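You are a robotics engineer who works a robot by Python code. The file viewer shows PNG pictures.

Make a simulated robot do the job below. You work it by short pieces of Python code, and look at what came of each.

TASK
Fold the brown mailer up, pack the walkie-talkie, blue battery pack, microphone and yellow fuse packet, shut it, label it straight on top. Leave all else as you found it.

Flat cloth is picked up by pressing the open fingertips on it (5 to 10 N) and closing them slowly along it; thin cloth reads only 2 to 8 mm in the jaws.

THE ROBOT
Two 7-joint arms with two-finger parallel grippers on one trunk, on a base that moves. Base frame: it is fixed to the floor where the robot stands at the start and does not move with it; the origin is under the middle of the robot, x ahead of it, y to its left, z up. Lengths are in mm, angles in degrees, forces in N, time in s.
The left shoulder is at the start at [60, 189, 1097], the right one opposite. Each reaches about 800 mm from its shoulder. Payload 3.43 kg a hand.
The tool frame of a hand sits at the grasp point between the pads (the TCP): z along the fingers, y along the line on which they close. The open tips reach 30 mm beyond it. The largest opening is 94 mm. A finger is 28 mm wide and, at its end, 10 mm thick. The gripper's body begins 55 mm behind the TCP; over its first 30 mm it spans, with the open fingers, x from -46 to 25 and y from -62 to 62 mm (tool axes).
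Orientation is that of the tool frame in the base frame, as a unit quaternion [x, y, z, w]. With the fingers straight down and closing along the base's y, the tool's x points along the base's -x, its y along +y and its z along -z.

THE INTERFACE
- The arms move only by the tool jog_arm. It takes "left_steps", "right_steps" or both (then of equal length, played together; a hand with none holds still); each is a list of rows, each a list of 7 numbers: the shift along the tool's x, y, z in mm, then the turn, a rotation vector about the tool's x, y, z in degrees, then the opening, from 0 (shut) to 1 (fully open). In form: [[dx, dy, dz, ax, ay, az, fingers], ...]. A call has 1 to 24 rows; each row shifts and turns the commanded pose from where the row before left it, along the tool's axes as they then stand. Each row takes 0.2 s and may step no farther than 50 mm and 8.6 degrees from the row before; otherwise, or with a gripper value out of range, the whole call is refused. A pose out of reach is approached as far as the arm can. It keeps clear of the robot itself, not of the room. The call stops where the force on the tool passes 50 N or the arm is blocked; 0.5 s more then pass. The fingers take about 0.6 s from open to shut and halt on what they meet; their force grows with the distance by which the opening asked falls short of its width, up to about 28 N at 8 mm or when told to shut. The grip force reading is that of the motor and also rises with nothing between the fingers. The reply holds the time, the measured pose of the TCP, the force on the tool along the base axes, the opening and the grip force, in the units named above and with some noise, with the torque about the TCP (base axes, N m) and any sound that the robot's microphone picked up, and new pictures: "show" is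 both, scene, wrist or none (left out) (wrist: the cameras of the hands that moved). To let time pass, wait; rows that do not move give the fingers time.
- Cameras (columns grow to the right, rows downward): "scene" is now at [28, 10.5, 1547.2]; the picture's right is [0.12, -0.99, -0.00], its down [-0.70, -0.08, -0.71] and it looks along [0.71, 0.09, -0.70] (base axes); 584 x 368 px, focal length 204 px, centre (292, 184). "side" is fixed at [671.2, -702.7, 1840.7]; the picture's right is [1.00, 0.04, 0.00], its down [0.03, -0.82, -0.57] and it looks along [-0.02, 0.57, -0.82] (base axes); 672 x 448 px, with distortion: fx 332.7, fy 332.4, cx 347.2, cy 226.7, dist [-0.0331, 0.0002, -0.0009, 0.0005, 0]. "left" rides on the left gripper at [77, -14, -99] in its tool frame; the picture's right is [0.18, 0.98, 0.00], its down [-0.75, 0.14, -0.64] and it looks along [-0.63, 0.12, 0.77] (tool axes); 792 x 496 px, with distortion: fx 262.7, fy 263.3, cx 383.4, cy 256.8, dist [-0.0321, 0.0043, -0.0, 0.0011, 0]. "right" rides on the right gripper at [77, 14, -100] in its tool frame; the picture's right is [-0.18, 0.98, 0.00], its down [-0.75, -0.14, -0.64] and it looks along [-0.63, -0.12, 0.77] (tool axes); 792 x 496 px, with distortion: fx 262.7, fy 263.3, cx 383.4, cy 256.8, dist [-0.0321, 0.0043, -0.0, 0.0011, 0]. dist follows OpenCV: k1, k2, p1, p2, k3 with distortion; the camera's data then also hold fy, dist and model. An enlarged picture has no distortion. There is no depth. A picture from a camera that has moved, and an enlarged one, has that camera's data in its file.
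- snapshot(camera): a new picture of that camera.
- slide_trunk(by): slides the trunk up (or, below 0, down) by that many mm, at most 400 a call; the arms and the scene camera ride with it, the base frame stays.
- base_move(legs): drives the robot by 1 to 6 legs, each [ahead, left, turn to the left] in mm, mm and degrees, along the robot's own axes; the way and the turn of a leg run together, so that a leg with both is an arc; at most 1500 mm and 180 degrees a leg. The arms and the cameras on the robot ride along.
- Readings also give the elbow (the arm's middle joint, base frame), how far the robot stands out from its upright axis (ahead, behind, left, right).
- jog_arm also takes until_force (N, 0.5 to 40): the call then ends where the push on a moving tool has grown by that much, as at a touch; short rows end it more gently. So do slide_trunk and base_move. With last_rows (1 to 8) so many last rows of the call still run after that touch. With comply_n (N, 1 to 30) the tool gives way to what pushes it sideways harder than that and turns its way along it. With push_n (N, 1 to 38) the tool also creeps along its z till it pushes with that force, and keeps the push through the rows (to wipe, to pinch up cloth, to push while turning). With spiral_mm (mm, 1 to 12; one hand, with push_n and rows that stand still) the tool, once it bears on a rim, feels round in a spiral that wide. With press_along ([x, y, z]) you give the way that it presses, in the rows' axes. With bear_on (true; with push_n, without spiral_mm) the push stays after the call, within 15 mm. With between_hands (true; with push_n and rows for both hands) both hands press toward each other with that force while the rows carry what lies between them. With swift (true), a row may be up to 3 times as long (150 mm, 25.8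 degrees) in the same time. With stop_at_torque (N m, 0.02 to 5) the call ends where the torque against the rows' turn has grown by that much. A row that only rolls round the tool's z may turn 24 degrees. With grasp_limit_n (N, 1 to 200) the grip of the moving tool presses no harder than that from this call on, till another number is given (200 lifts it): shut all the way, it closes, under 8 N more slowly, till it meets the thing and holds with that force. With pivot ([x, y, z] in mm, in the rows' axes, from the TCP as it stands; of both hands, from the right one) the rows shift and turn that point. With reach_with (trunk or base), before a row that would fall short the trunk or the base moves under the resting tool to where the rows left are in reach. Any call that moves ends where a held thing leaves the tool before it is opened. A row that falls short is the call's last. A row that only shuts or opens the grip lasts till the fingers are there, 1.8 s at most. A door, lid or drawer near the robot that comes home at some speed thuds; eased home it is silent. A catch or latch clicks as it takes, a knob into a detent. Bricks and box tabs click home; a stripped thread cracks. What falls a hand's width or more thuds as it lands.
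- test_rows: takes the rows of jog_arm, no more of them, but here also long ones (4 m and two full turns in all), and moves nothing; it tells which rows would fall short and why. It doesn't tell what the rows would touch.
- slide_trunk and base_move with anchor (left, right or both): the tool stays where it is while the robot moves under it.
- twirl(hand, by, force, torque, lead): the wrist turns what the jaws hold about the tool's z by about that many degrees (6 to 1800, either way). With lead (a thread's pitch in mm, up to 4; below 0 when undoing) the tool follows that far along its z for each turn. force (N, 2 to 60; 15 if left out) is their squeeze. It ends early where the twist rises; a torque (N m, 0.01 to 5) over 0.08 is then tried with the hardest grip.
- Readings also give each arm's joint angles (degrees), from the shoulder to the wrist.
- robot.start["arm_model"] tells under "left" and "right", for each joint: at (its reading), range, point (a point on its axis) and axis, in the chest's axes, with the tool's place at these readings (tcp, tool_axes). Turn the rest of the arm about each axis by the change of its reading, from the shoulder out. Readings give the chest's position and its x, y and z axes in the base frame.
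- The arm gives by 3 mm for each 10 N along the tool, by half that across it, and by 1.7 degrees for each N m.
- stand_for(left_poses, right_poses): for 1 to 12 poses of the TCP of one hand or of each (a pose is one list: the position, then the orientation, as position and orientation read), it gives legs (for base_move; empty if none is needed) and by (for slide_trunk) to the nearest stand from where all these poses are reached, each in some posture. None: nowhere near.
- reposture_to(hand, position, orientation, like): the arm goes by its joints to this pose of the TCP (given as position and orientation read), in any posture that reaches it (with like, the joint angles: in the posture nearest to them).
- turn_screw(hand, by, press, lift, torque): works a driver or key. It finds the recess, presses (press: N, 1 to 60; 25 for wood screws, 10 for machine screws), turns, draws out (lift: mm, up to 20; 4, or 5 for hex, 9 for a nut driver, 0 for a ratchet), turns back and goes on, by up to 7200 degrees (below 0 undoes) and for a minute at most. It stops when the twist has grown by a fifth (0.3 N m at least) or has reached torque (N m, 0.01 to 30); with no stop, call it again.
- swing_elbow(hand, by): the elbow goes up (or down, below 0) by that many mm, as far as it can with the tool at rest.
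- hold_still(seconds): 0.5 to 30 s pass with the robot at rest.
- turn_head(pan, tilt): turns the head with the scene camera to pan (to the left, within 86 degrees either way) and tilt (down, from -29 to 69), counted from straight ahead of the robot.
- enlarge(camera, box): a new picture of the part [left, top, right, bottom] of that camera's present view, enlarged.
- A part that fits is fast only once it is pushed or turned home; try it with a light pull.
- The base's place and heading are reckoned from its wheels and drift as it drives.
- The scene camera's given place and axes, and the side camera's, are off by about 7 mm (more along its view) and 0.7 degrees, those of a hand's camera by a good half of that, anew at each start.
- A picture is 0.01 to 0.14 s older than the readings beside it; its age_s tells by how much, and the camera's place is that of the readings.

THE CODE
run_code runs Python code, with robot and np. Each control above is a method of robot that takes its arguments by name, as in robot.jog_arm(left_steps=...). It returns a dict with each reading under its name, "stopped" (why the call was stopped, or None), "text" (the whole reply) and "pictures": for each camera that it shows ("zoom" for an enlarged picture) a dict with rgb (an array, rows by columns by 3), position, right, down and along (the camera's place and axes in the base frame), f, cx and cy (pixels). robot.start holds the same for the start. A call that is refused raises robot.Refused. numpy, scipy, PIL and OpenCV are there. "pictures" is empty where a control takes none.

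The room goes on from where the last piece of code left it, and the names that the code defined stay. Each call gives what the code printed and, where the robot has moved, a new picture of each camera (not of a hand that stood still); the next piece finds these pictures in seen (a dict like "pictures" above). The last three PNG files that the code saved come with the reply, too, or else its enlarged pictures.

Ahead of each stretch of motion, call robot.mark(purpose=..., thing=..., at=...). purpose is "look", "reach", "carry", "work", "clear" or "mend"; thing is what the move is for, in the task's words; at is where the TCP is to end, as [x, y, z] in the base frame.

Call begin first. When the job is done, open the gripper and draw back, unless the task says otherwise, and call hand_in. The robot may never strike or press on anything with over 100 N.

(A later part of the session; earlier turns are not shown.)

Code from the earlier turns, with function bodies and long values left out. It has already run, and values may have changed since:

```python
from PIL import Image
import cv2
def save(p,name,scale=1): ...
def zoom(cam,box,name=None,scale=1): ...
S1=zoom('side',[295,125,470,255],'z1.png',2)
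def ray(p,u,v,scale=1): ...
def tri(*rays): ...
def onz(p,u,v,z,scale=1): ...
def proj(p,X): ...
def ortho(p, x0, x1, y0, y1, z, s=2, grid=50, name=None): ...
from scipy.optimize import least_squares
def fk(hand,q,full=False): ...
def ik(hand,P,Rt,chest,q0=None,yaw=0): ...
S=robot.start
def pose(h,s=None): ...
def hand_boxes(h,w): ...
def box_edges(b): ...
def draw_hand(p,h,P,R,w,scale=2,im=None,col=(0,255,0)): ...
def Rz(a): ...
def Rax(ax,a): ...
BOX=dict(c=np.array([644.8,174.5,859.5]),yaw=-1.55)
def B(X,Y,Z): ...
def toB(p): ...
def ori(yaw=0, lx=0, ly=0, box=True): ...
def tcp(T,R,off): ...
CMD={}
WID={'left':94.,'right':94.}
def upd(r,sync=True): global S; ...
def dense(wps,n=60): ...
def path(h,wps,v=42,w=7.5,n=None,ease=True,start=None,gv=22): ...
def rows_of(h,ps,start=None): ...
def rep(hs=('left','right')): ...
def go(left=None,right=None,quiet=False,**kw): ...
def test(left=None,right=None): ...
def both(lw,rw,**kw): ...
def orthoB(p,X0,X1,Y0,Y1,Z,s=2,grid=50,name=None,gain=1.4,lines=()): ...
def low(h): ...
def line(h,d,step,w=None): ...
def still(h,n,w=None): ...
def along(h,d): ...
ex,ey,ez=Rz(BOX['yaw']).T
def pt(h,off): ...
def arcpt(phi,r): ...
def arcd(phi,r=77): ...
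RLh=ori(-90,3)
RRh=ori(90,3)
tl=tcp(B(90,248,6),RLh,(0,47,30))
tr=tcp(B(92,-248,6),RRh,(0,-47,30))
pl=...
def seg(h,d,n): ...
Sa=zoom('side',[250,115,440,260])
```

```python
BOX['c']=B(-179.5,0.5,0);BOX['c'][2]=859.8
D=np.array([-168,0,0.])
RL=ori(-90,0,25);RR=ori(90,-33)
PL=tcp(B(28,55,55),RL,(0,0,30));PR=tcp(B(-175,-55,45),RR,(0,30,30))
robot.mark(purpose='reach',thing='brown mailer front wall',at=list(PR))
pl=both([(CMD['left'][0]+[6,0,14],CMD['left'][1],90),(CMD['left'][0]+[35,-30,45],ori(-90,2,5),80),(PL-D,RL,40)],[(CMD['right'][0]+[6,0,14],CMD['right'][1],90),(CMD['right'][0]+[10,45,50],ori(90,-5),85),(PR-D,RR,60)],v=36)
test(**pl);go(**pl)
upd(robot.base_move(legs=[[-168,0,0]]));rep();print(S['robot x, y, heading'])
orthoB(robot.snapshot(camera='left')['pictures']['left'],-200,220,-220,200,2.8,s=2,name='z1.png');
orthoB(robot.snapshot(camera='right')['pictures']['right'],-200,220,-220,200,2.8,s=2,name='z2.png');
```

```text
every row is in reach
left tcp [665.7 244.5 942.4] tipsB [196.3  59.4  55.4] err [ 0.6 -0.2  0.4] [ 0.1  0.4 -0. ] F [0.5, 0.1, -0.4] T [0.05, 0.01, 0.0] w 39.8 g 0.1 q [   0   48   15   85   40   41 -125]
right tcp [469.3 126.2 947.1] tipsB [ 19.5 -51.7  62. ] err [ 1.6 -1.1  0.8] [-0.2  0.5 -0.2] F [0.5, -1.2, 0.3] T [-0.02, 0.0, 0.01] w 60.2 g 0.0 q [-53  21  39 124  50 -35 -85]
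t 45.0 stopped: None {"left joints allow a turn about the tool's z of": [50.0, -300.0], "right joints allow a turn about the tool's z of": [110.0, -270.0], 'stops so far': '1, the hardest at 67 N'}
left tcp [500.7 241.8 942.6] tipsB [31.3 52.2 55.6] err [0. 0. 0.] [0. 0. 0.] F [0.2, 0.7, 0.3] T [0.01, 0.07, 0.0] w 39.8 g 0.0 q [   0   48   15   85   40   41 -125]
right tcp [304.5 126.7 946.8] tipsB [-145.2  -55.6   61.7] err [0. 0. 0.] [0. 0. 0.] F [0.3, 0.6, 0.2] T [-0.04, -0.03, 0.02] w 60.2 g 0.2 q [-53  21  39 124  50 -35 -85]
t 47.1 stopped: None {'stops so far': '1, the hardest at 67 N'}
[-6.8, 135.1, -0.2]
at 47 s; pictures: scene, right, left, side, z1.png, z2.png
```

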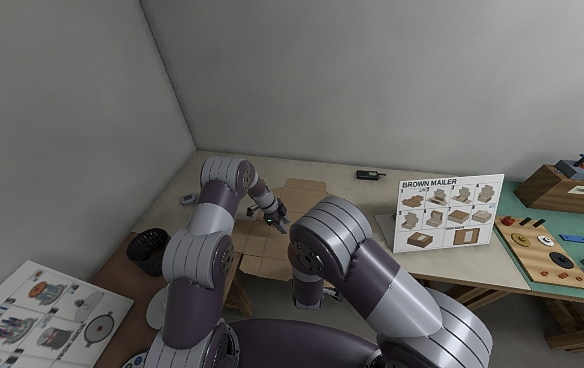

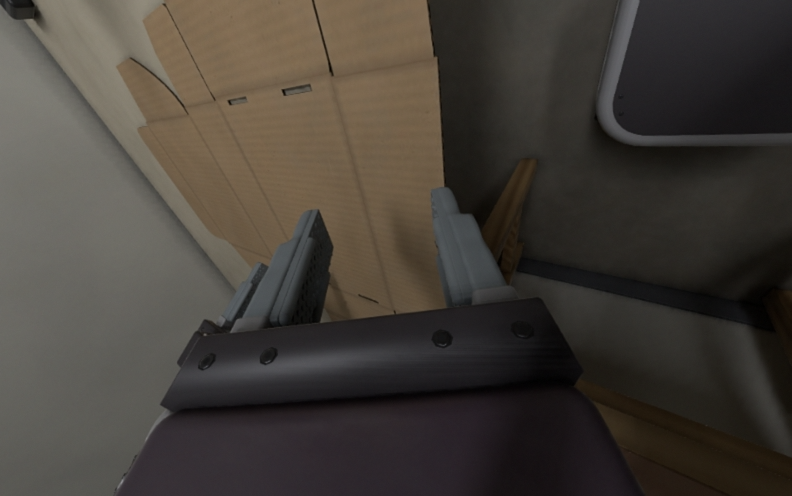

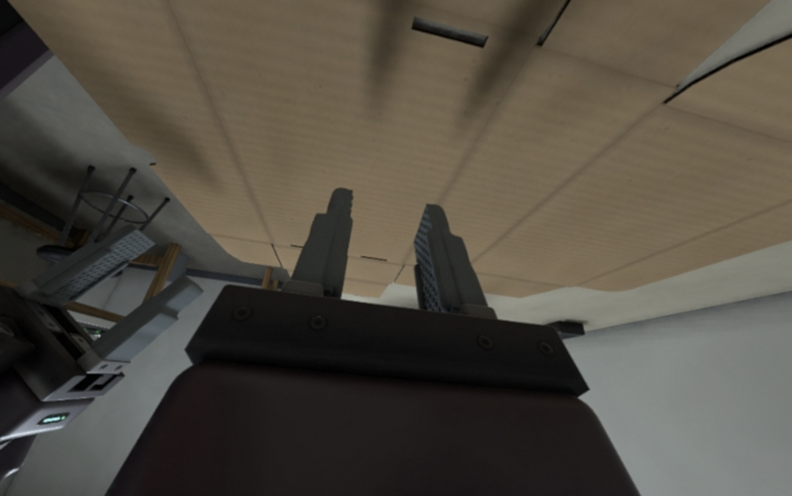

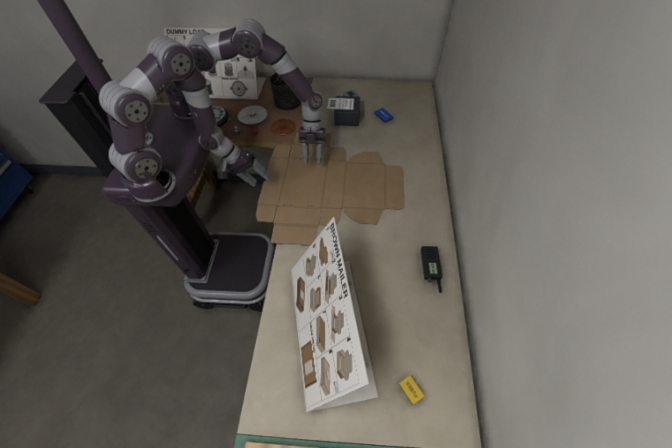

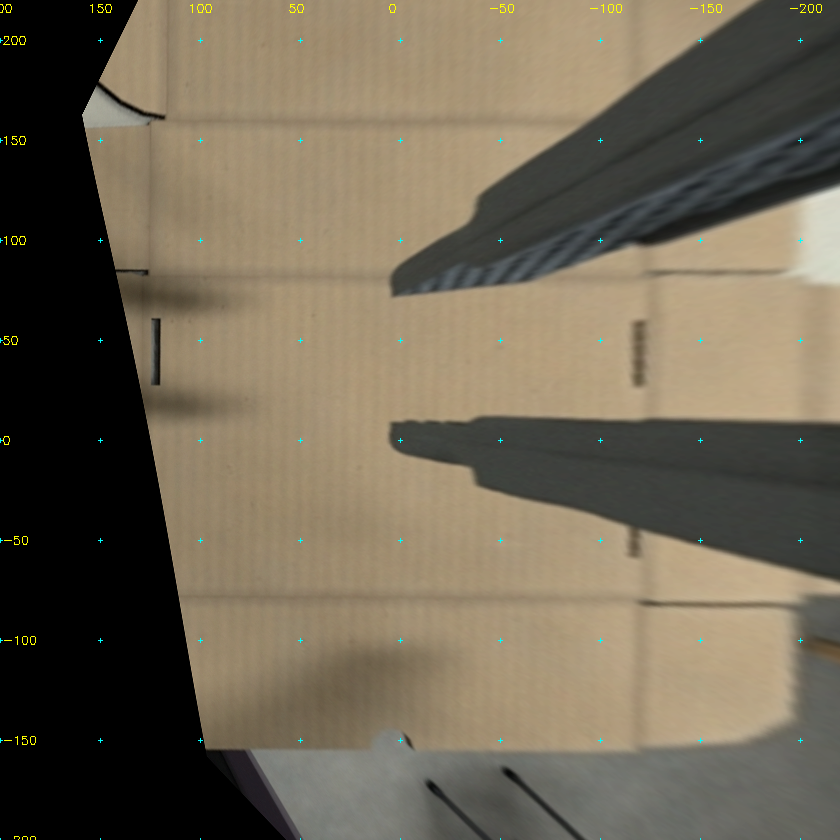

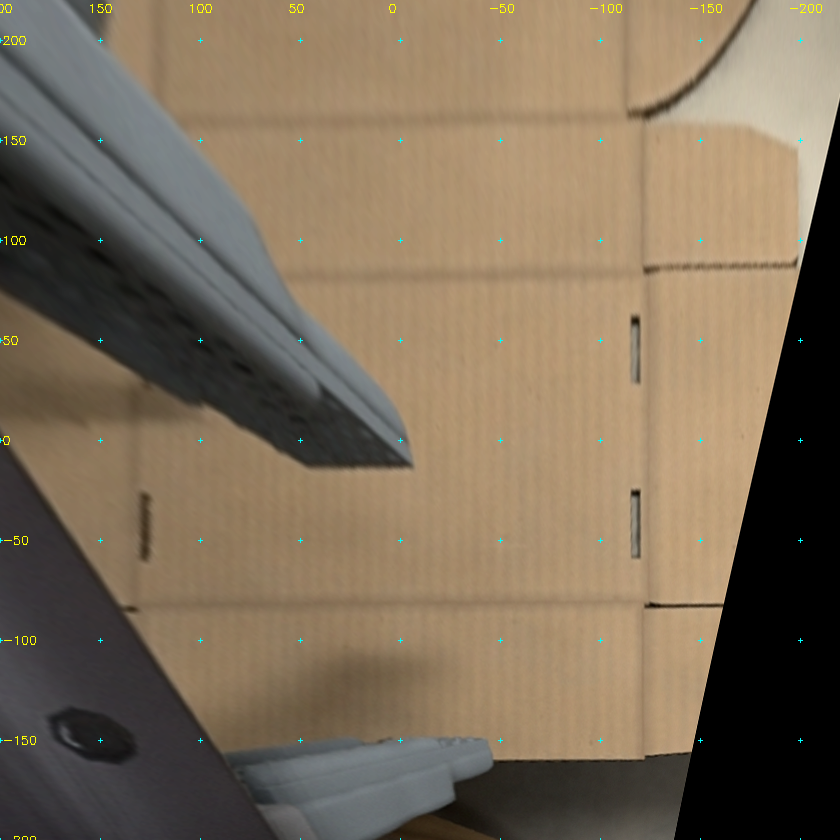

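```python
BOX['c']=B(0,2,0)
off=(0,30,30)
robot.mark(purpose='reach',thing='brown mailer front wall',at=list(tcp(B(-152,-55,-21),RR,off)))
pl=both([(tcp(B(28,50,12),RL,(0,0,30)),RL,40)],[(tcp(B(-170,-55,-8),RR,off),RR,60),(tcp(B(-152,-55,-21),RR,off),RR,60)],v=20)
test(**pl);go(**pl);print(low('left'),pt('right',off))
robot.mark(purpose='work',thing='brown mailer front wall',at=list(tcp(B(-83,-55,54),RR,off)))
go(left=still('left',5),push_n=15,press_along=along('left',[0,0,-1]),bear_on=True);print(low('left'))
def Tfw(phi,th=33,d=24,r=53):
    s,c=np.sin(np.radians(phi)),np.cos(np.radians(phi))
    if phi<90-th: x,z=-83-77*c-2.8*s+d*np.sin(np.radians(th)),2.8+77*s-2.8*c-d*np.cos(np.radians(th))
    else: x,z=-83-r*c-2.8*s,2.8+r*s-2.8*c
    return B(x,-55,z)
go(right=[(tcp(Tfw(p),RR,off),RR,60) for p in(1,6,13,20,20,20,20)]);print(pt('right',off))
z=zoom('side',[225,125,335,235],'z1.png',1.5)
```

```text
every row is in reach
left tcp [495.1 243.  897.9] tipsB [26.  51.2 10.9] err [-2.   1.3 -1.1] [-0.1  0.  -0.1] F [0.3, -0.7, -0.3] T [0.02, -0.01, -0.01] w 39.8 g 0.1 q [   0   53   17   82   44   37 -130]
right tcp [322.9 126.1 880.9] tipsB [-126.7  -57.6   -4.1] err [ 0.1 -2.6  0.6] [-0.1  0.1 -0. ] F [0.3, 0.7, -1.2] T [-0.04, -0.01, -0.02] w 60.2 g 0.1 q [-49  33  45 111  42 -40 -79]
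t 48.6 stopped: None {"left joints allow a turn about the tool's z of": [40.0, -300.0], "right joints allow a turn about the tool's z of": [280.0, -100.0], 'stops so far': '1, the hardest at 67 N'}
864.7714074616547 [-151.8  -57.7  -20.4]
left tcp [496.1 242.5 896.6] tipsB [27.  50.7  9.6] err [0. 0. 0.] [0. 0. 0.] F [-2.9, -1.5, 15.9] T [-0.08, 0.09, 0.02] w 40.2 g 0.1 q [   0   54   17   81   44   37 -130]
t 49.7 stopped: None {'left_mean force': [-1.44, -1.1, 12.36], 'left_still pressing with': 15, 'right_mean force': [-0.02, -0.04, 0.0], "left joints allow a turn about the tool's z of": [40.0, -300.0], 'stops so far': '1, the hardest at 67 N'}
863.4803524294213
right tcp [329.3 125.2 906.2] tipsB [-120.2  -58.4   21.2] err [-2.2 -3.3 -1.5] [-0.3  0.1  0.1] F [-4.1, -2.3, -3.4] T [0.0, 0.0, 0.02] w 61.3 g 2.1 q [-48  29  42 115  44 -37 -83]
t 51.2 stopped: None {'left_mean force': [-1.22, -1.4, 15.59], 'left_still pressing with': 15, 'right_mean force': [-3.7, -1.14, -3.82], "right joints allow a turn about the tool's z of": [290.0, -90.0], 'stops so far': '1, the hardest at 67 N'}
[-145.4  -58.6    4.9]
at 51 s; pictures: scene, right, left, side, z1.png
```

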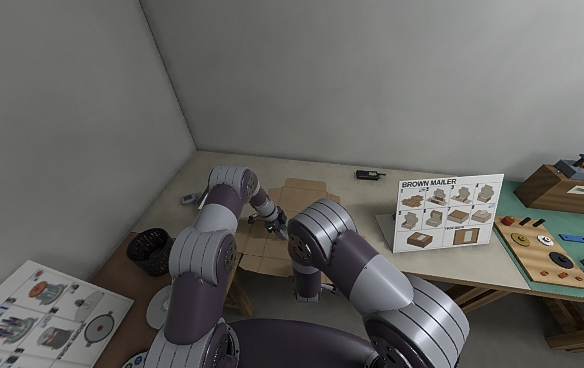

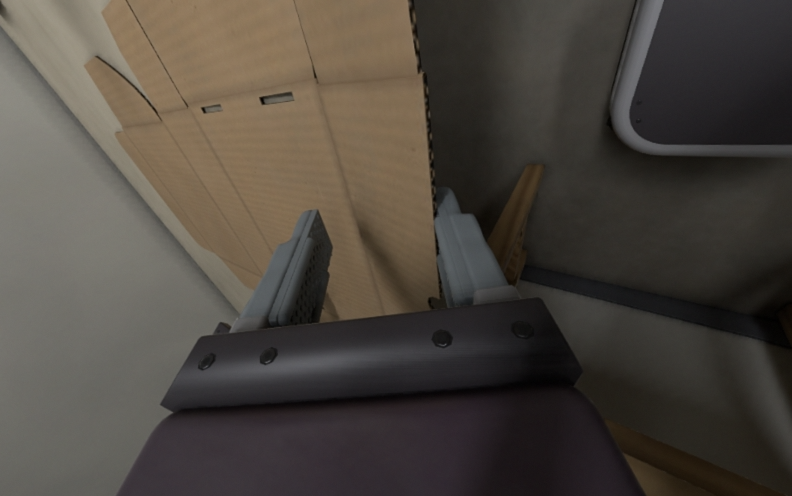

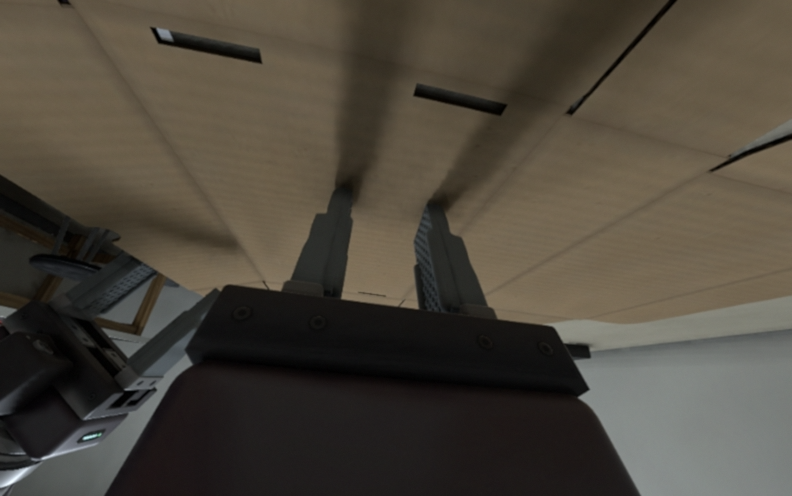

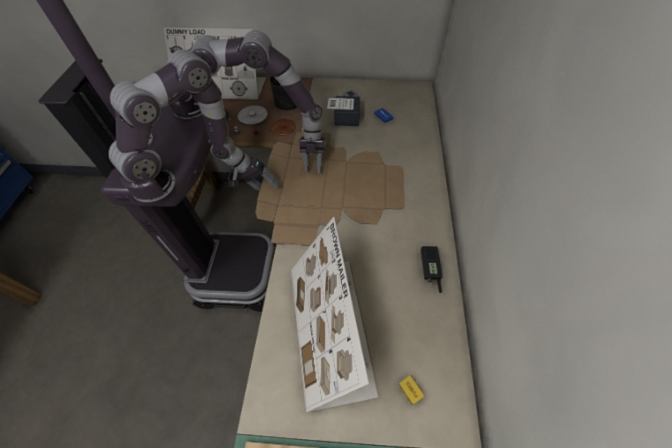

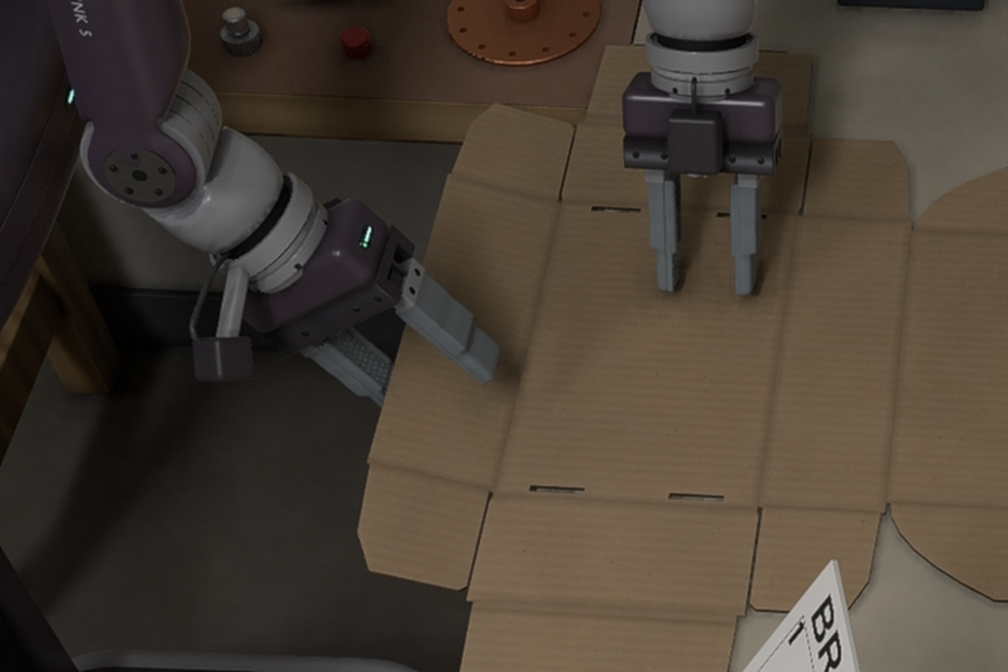

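```python
go(left=still('left',3),push_n=26,press_along=along('left',[0,0,-1]),bear_on=True,quiet=True)
def mf(h): return S.get(h+'_mean force')
go(right=[(tcp(Tfw(p),RR,off),RR,60) for p in(26,34,42,50,58,66,74,82,90,98,104,104,104)]);print(pt('right',off),mf('right'));rep(['left'])
z=zoom('side',[225,125,335,235],'z1.png',1.5)
```

```text
right tcp [396.8 124.2 959.4] tipsB [-52.8 -57.6  74.4] err [-5.  -2.4  3.2] [-0.2  0.1 -0. ] F [-4.1, -0.8, 0.4] T [0.02, 0.17, 0.02] w 60.9 g 1.3 q [ -38   27   29  116   49  -27 -102]
t 54.7 stopped: None {'left_mean force': [-2.0, -2.04, 26.45], 'left_still pressing with': 26, 'right_mean force': [-3.71, -0.51, 0.73], "right joints allow a turn about the tool's z of": [330.0, -70.0], 'stops so far': '1, the hardest at 67 N'}
[-78.  -57.6  58.1] [-3.71, -0.51, 0.73]
left tcp [496.2 242.5 896.5] tipsB [27.1 50.7  9.5] err [0. 0. 0.] [0. 0. 0.] F [-1.7, -1.6, 27.0] T [-0.07, 0.16, 0.05] w 40.2 g 0.0 q [   1   54   17   81   44   37 -130]
t 54.7 stopped: None {'left_mean force': [-2.0, -2.04, 26.45], 'left_still pressing with': 26, 'right_mean force': [-3.71, -0.51, 0.73], "right joints allow a turn about the tool's z of": [330.0, -70.0], 'stops so far': '1, the hardest at 67 N'}
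at 55 s; pictures: scene, right, side, z1.png
```

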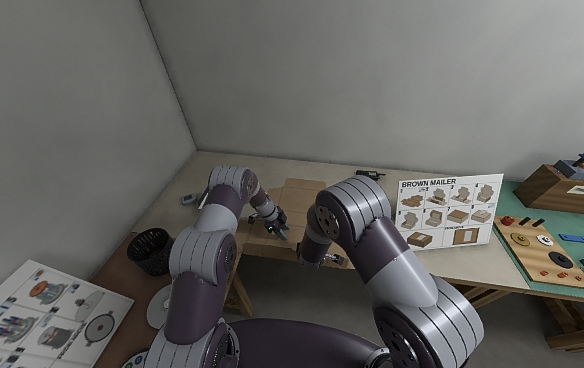

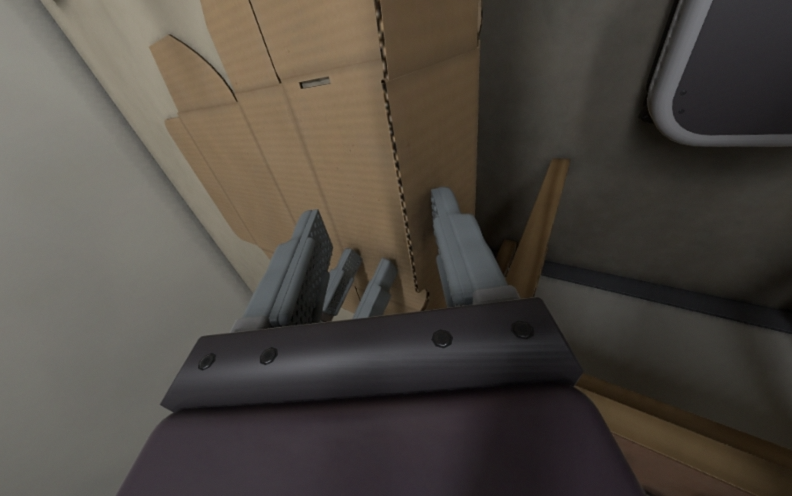

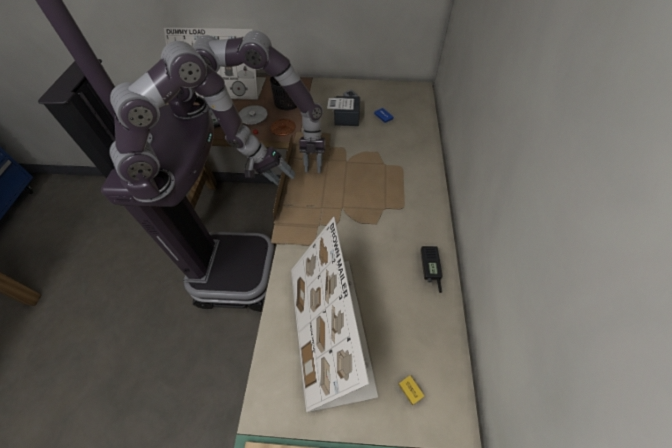

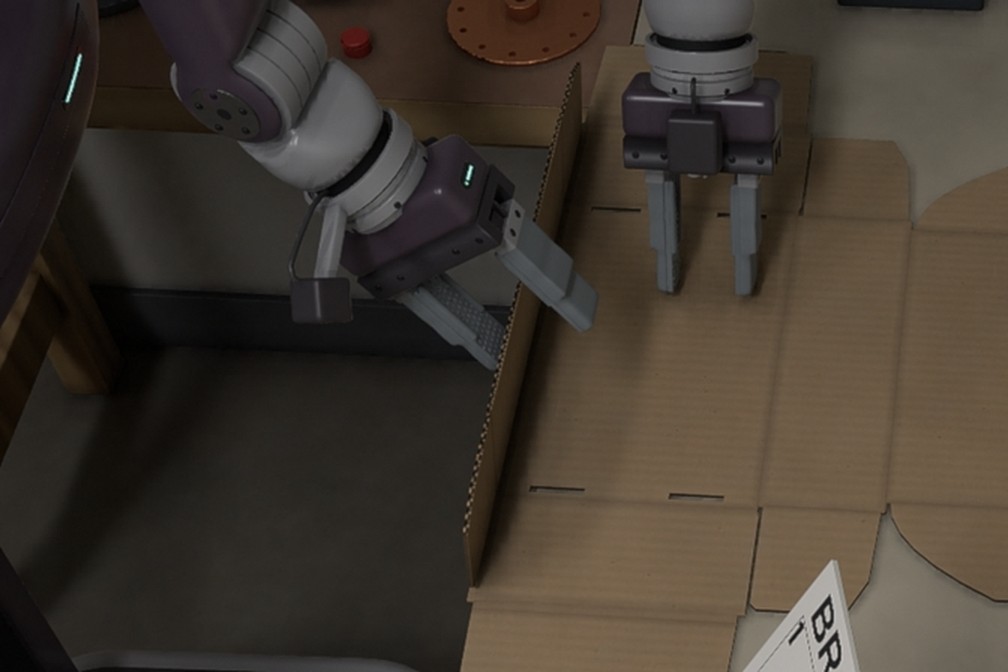

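```python
keep=dict(BOX);BOX.update(c=np.array([646.2,177.0,860.0]),yaw=-1.55)
im=orthoB(S1,-170,400,-305,305,2.8,s=4,grid=0,gain=1).astype(float).mean(2)
from scipy.signal import find_peaks
from scipy.ndimage import gaussian_filter1d as gf
def prof(axis,a,b):
    if axis=='Y': pr=im[int((400-b)*4):int((400-a)*4)].mean(0);co=305-np.arange(len(pr))/4
    else: pr=im[:,int((305-b)*4):int((305-a)*4)].mean(1);co=400-np.arange(len(pr))/4
    d=gf(pr,16)-gf(pr,2);pk,_=find_peaks(d,height=2.0);return [(float(co[i]),round(float(d[i]),1)) for i in pk]
print('base/side',prof('Y',-15,20));print('tabs',prof('Y',32,55));print('front',prof('Y',-135,-95));print('back',prof('Y',95,135));print('lid',prof('Y',235,280));print('tuck',prof('Y',330,360))
print('mid',prof('X',20,90));print('ear',prof('X',135,170));print('inner',prof('X',230,280))
orthoB(S1,-170,400,-305,305,2.8,s=2.2,name='z1.png');BOX.update(keep)
```

```text
base/side [(290.75, 2.4), (287.75, 2.4), (215.5, 3.5), (207.5, 3.0), (129.0, 4.7), (-128.25, 5.2), (-207.0, 3.0), (-214.25, 4.0), (-290.75, 24.4)]
tabs [(294.5, 14.7), (215.0, 3.5), (207.75, 3.1), (124.5, 28.8), (-120.5, 34.1), (-128.75, 3.3), (-206.75, 2.3), (-214.5, 4.4), (-293.75, 19.4)]
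front [(203.25, 7.1), (126.0, 4.0), (-125.25, 6.2), (-203.75, 37.1), (-286.5, 3.4), (-296.25, 2.9)]
back [(203.5, 4.9), (126.5, 4.5), (-125.5, 6.7), (-203.75, 36.5)]
lid [(187.0, 3.1), (118.0, 4.0), (-117.5, 5.3), (-187.25, 34.4), (-269.25, 6.3)]
tuck [(112.0, 5.3), (-113.5, 34.7), (-299.75, 33.7)]
mid [(393.5, 15.6), (319.5, 4.4), (159.75, 5.1), (81.5, 4.6), (-81.5, 5.1), (-158.25, 4.8)]
ear [(392.0, 2.2), (383.25, 20.5), (156.75, 4.6), (84.25, 26.6), (-84.25, 21.8), (-154.5, 3.6)]
inner [(392.0, 2.8), (383.5, 18.5), (77.5, 3.6), (-76.25, 3.9)]
at 55 s; pictures: z1.png
```

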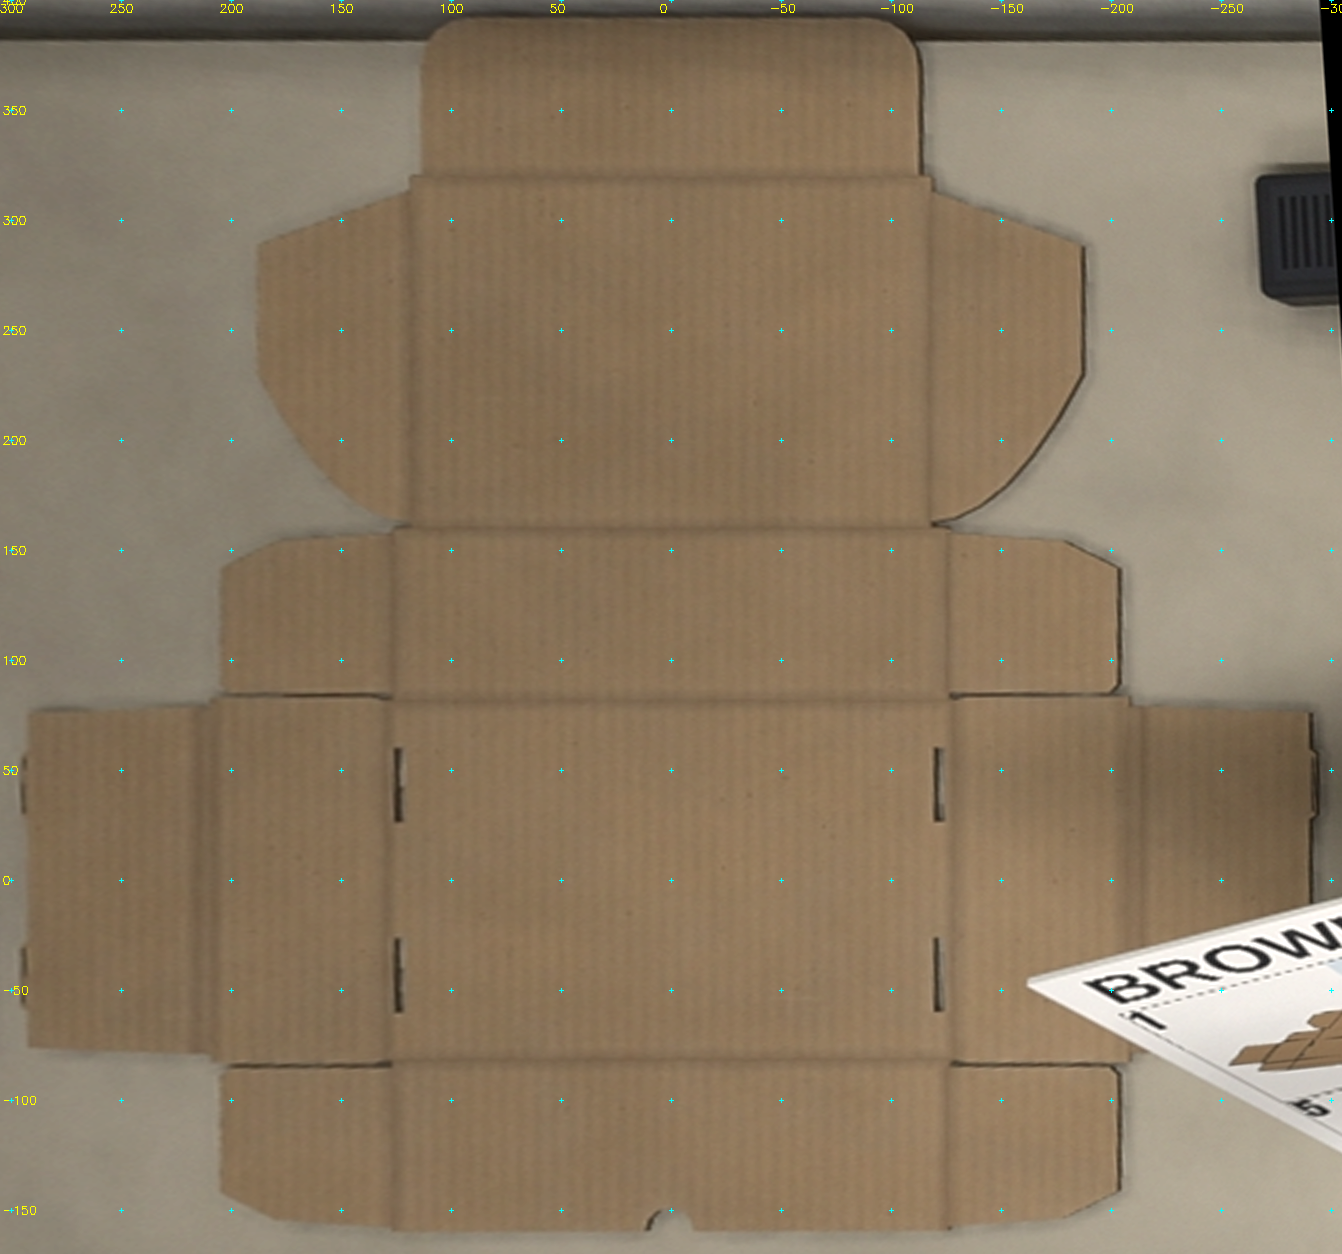

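```python
ANG=dict(f=97,b=0,lid=0,tuck=0,dl=0,dr=0,fl=0,fr=0,bl=0,br=0,sl=0,sr=0,pl=0,pr=0,il=0,ir=0)
def Hm(p,ax,a):
    R=Rax(ax,a);T=np.eye(4);T[:3,:3]=R;T[:3,3]=np.array(p)-R@np.array(p);return T
def panels(A=None):
    A={**ANG,**(A or {})};h=1.4;out={}
    def add(n,T,pts): out[n]=(np.c_[np.array(pts,float),np.full(len(pts),h),np.ones(len(pts))]@T.T)[:,:3]
    I=np.eye(4);add('base',I,[(-81.5,-128.6),(-81.5,128.6),(81.5,128.6),(81.5,-128.6)])
    F=Hm((-81.5,0,h),(0,1,0),A['f']);Bk=Hm((81.5,0,h),(0,-1,0),A['b']);L=Bk@Hm((159.8,0,h),(0,-1,0),A['lid']);Tk=L@Hm((319.5,0,h),(0,-1,0),A['tuck'])
    add('f',F,[(-81.5,-125.7),(-81.5,125.7),(-158.5,125.7),(-158.5,-125.7)])
    add('b',Bk,[(81.5,-125.7),(81.5,125.7),(159.8,125.7),(159.8,-125.7)])
    add('lid',L,[(159.8,-117.7),(159.8,117.7),(319.5,117.7),(319.5,-117.7)])
    add('tuck',Tk,[(319.5,-112.5),(319.5,112.5),(372,112.5),(386,107),(392,93),(392,-93),(386,-107),(372,-112.5)])
    for s,n in((1,'l'),(-1,'r')):
        m=lambda pts:[(x,s*y) for x,y in pts]
        add('f'+n,F@Hm((0,s*125.7,h),(s,0,0),A['f'+n]),m([(-85,125.7),(-157,125.7),(-153,178),(-141,203.3),(-89,203.3),(-85,199)]))
        add('b'+n,Bk@Hm((0,s*125.7,h),(s,0,0),A['b'+n]),m([(85,125.7),(158,125.7),(154,178),(141.5,203.3),(89,203.3),(85,199)]))
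        add('d'+n,L@Hm((0,s*117.7,h),(s,0,0),A['d'+n]),m([(162.5,117.7),(165,130),(178,150),(200,168),(231,186.8),(289,186.8),(313,117.7)]))
        O=Hm((0,s*128.6,h),(s,0,0),A['s'+n]);Sp=O@Hm((0,s*207.2,h),(s,0,0),A['p'+n]);In=Sp@Hm((0,s*214.7,h),(s,0,0),A['i'+n])
        add('s'+n,O,m([(-83,128.6),(83,128.6),(83,207.2),(-83,207.2)]))
        add('p'+n,Sp,m([(-79,207.2),(79,207.2),(79,214.7),(-79,214.7)]))
        add('i'+n,In,m([(-79,214.7),(79,214.7),(76,290.6),(59,290.6),(57,293.7),(29,293.7),(27,290.6),(-27,290.6),(-29,293.7),(-57,293.7),(-59,290.6),(-76,290.6)]))
    return out
def W(pts): return np.atleast_2d(pts)@Rz(BOX['yaw']).T+BOX['c']
SOFF=np.array([0.,5.,0.])
def cal(p):
    if abs(p['position'][2]-1840.7)<0.5: p=dict(p);p['position']=np.array(p['position'])-SOFF
    return p
def overlay(p,A=None,scale=1.5,name=None,only=None,gain=1.3):
    p=cal(p);im=cv2.resize(np.clip(p['rgb']*gain,0,255).astype(np.uint8),None,fx=scale,fy=scale,interpolation=cv2.INTER_CUBIC)
    for n,pts in panels(A).items():
        if only and n not in only: continue
        w=W(pts)
        for a,b in zip(w,np.roll(w,-1,0)):
            q=a+(b-a)*np.linspace(0,1,12)[:,None];d=q-p['position'];ok=(d@p['along'])>0.45*np.linalg.norm(d,axis=1)
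            if ok.sum()>1: cv2.polylines(im,[(proj(p,q[ok])*scale*8).astype(np.int32)],False,(0,255,0),1,cv2.LINE_AA,3)
    if name: Image.fromarray(im).save(name)
    return im
def snap(c): return robot.snapshot(camera=c)['pictures'][c]
def fit(keys,obs,box=False):
    # obs: (picture, scale, panel, vertex index, (u,v))
    keep=dict(BOX)
    def f(x):
        if box: BOX['c']=keep['c']+[x[-3],x[-2],0];BOX['yaw']=keep['yaw']+x[-1]
        P=panels(dict(zip(keys,x)));r=[]
        for p,s,n,i,uv in obs:
            p=cal(p);w=W(P[n][i]);r+=list((proj(p,w)[0]-np.array(uv)/s)*np.linalg.norm(w-p['position'])/p['f'])
        return r
    s=least_squares(f,[ANG[k] for k in keys]+([0,0,0] if box else []),diff_step=None);f(s.x);new=dict(BOX);BOX.update(keep)
    print(dict(zip(keys,s.x.round(1))),s.x[len(keys):],'res',np.array(s.fun));return dict(zip(keys,s.x)),new
Wa=snap('right');overlay(Wa,name='z1.png',only=['f','fr','base'])
go(right=[(tcp(Tfw(p),RR,off),RR,60) for p in(98,90,82,74,68,68,68)]);print(pt('right',off),mf('right'))
Wb=snap('right');overlay(Wb,dict(f=75),name='z2.png',only=['f','fr','base'])
z=zoom('side',[225,125,335,235]);overlay(z,dict(f=75),name='z3.png');
```

```text
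right tcp [367.4 126.5 954.1] tipsB [-82.1 -56.1  69.1] err [-1.9 -0.9  1.9] [-0.2 -0.  -0. ] F [-2.8, 0.0, -0.1] T [0.01, 0.11, 0.0] w 60.4 g 0.9 q [-42  25  33 118  48 -30 -96]
t 56.8 stopped: None {'left_mean force': [-2.6, -2.47, 26.84], 'left_still pressing with': 26, 'right_mean force': [-1.53, -0.54, -0.7], "right joints allow a turn about the tool's z of": [320.0, -80.0], 'stops so far': '1, the hardest at 67 N'}
[-107.3  -56.1   52.8] [-1.53, -0.54, -0.7]
at 57 s; pictures: scene, right, side, z1.png, z2.png, z3.png
```

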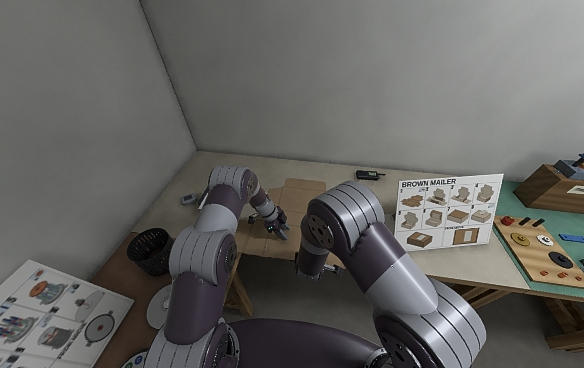

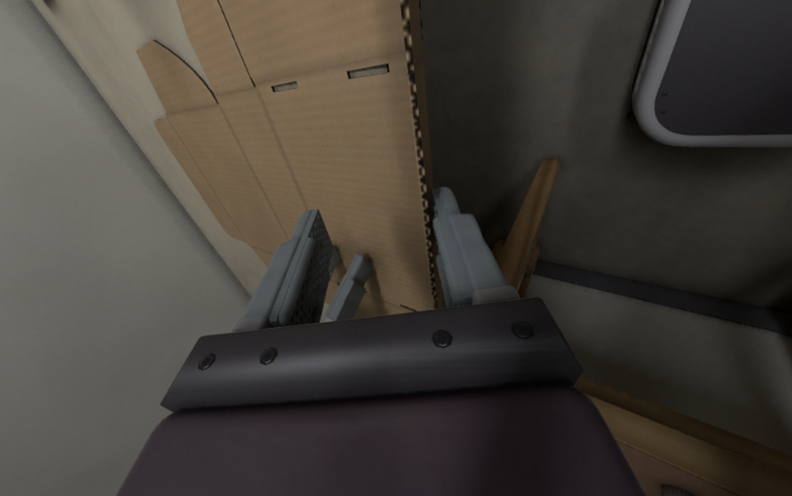

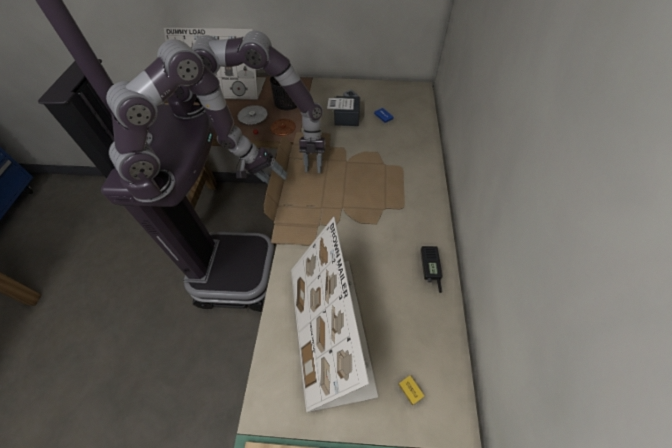

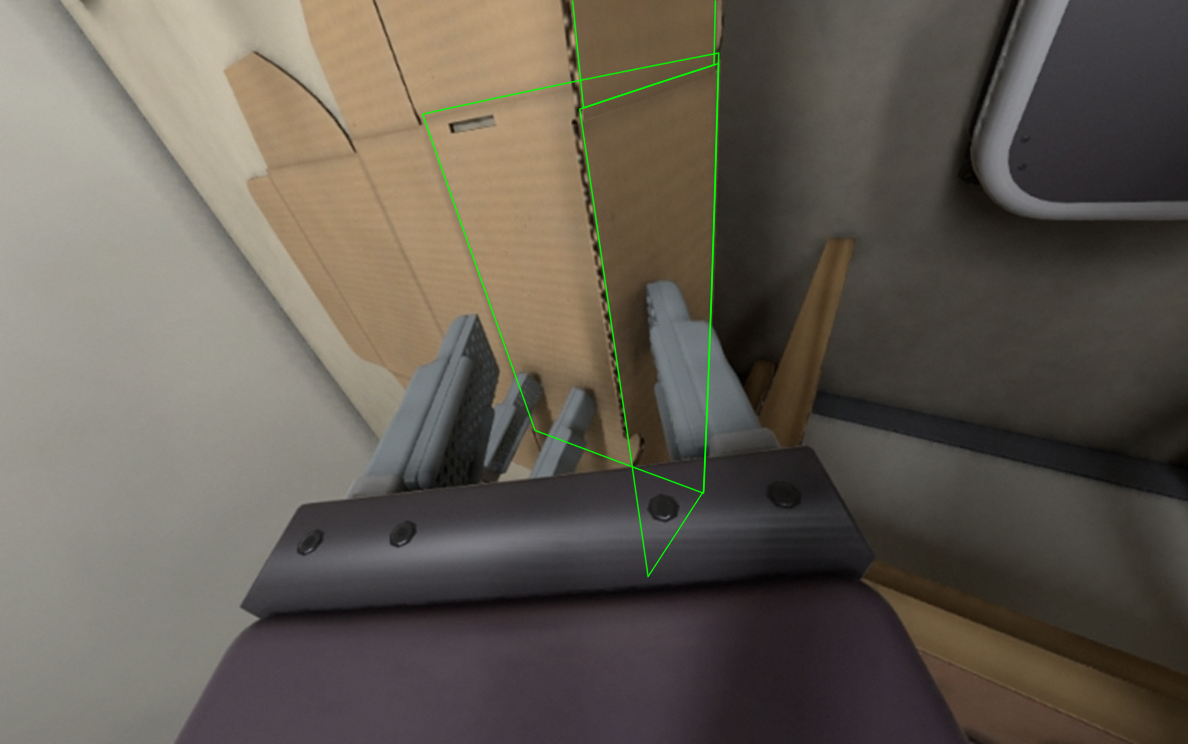

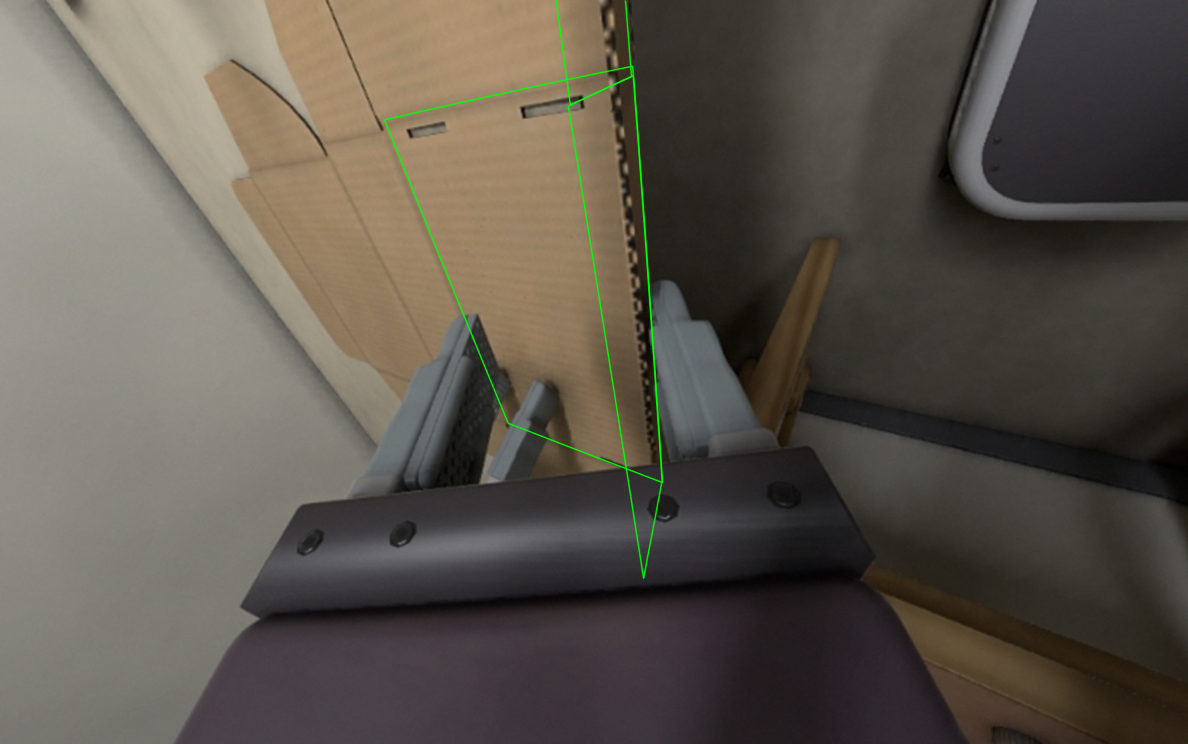

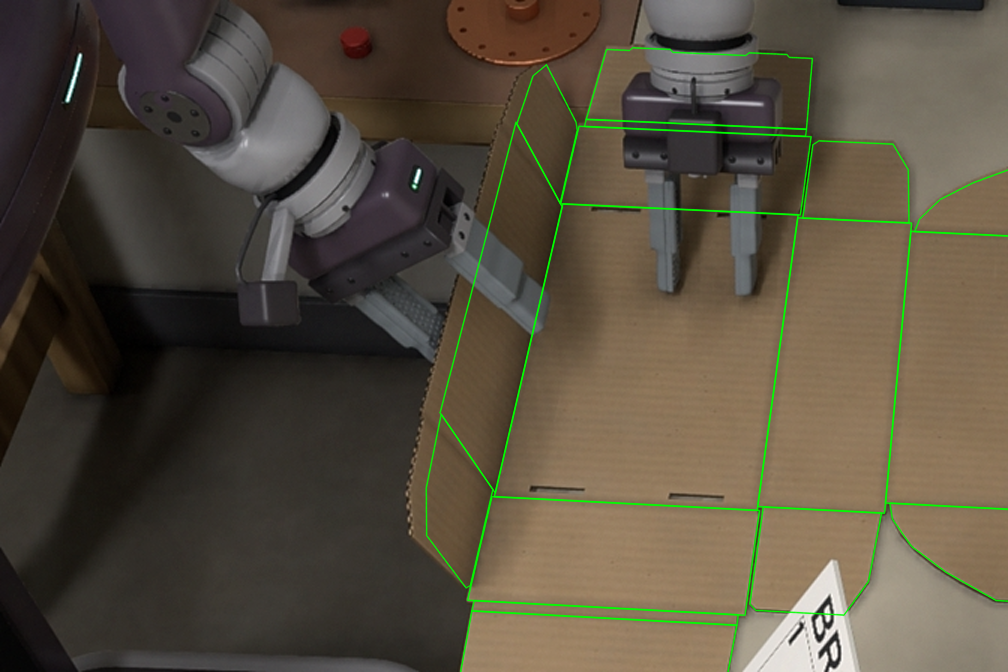

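```python
robot.mark(purpose='work',thing='brown mailer front wall',at=list(tcp(Tfw(160),RR,off)))
go(right=[(tcp(Tfw(p,r=55),RR,off),RR,60) for p in(76,88,102,116,130,142,152,159,162,162,162,162)]);print(pt('right',off),mf('right'))
z=zoom('side',[225,125,335,235]);overlay(z,dict(f=157),name='z1.png')
go(right=[(tcp(Tfw(p,r=55),RR,off),RR,60) for p in(156,144,130,116,104,96,92,92,92,92)]);print(pt('right',off),mf('right'))
Wb=snap('right');overlay(Wb,dict(f=90),name='z2.png',only=['f','fr','base'])
z=zoom('side',[225,125,335,235]);overlay(z,dict(f=90),name='z3.png');
```

```text
right tcp [440.5 124.  933.7] tipsB [ -9.3 -56.5  48.6] err [-2.7 -1.4  9.9] [0.  0.6 0. ] F [-7.6, 1.8, 18.9] T [0.03, 0.57, -0.04] w 59.7 g 0.0 q [ -33   36   27  107   47  -24 -104]
t 59.3 stopped: None {'left_mean force': [1.56, -3.05, 26.08], 'left_still pressing with': 26, 'right_mean force': [-8.87, 0.91, 20.9], "right joints allow a turn about the tool's z of": [340.0, -70.0], 'stops so far': '1, the hardest at 67 N'}
[-34.6 -56.5  32.5] [-8.87, 0.91, 20.9]
right tcp [388.6 124.6 960.8] tipsB [-60.8 -57.4  75.9] err [-2.3 -2.3  1.6] [-0.2 -0.3  0.1] F [-1.0, 0.0, 0.0] T [0.0, 0.01, -0.01] w 60.3 g 0.3 q [ -39   27   30  117   49  -28 -100]
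t 62.9 stopped: None {'left_mean force': [-3.34, -2.33, 26.32], 'left_still pressing with': 26, 'right_mean force': [-0.07, 0.26, 0.05], "right joints allow a turn about the tool's z of": [330.0, -70.0], 'stops so far': '1, the hardest at 67 N'}
[-85.9 -57.4  59.5] [-0.07, 0.26, 0.05]
at 63 s; pictures: scene, right, side, z1.png, z2.png, z3.png
```

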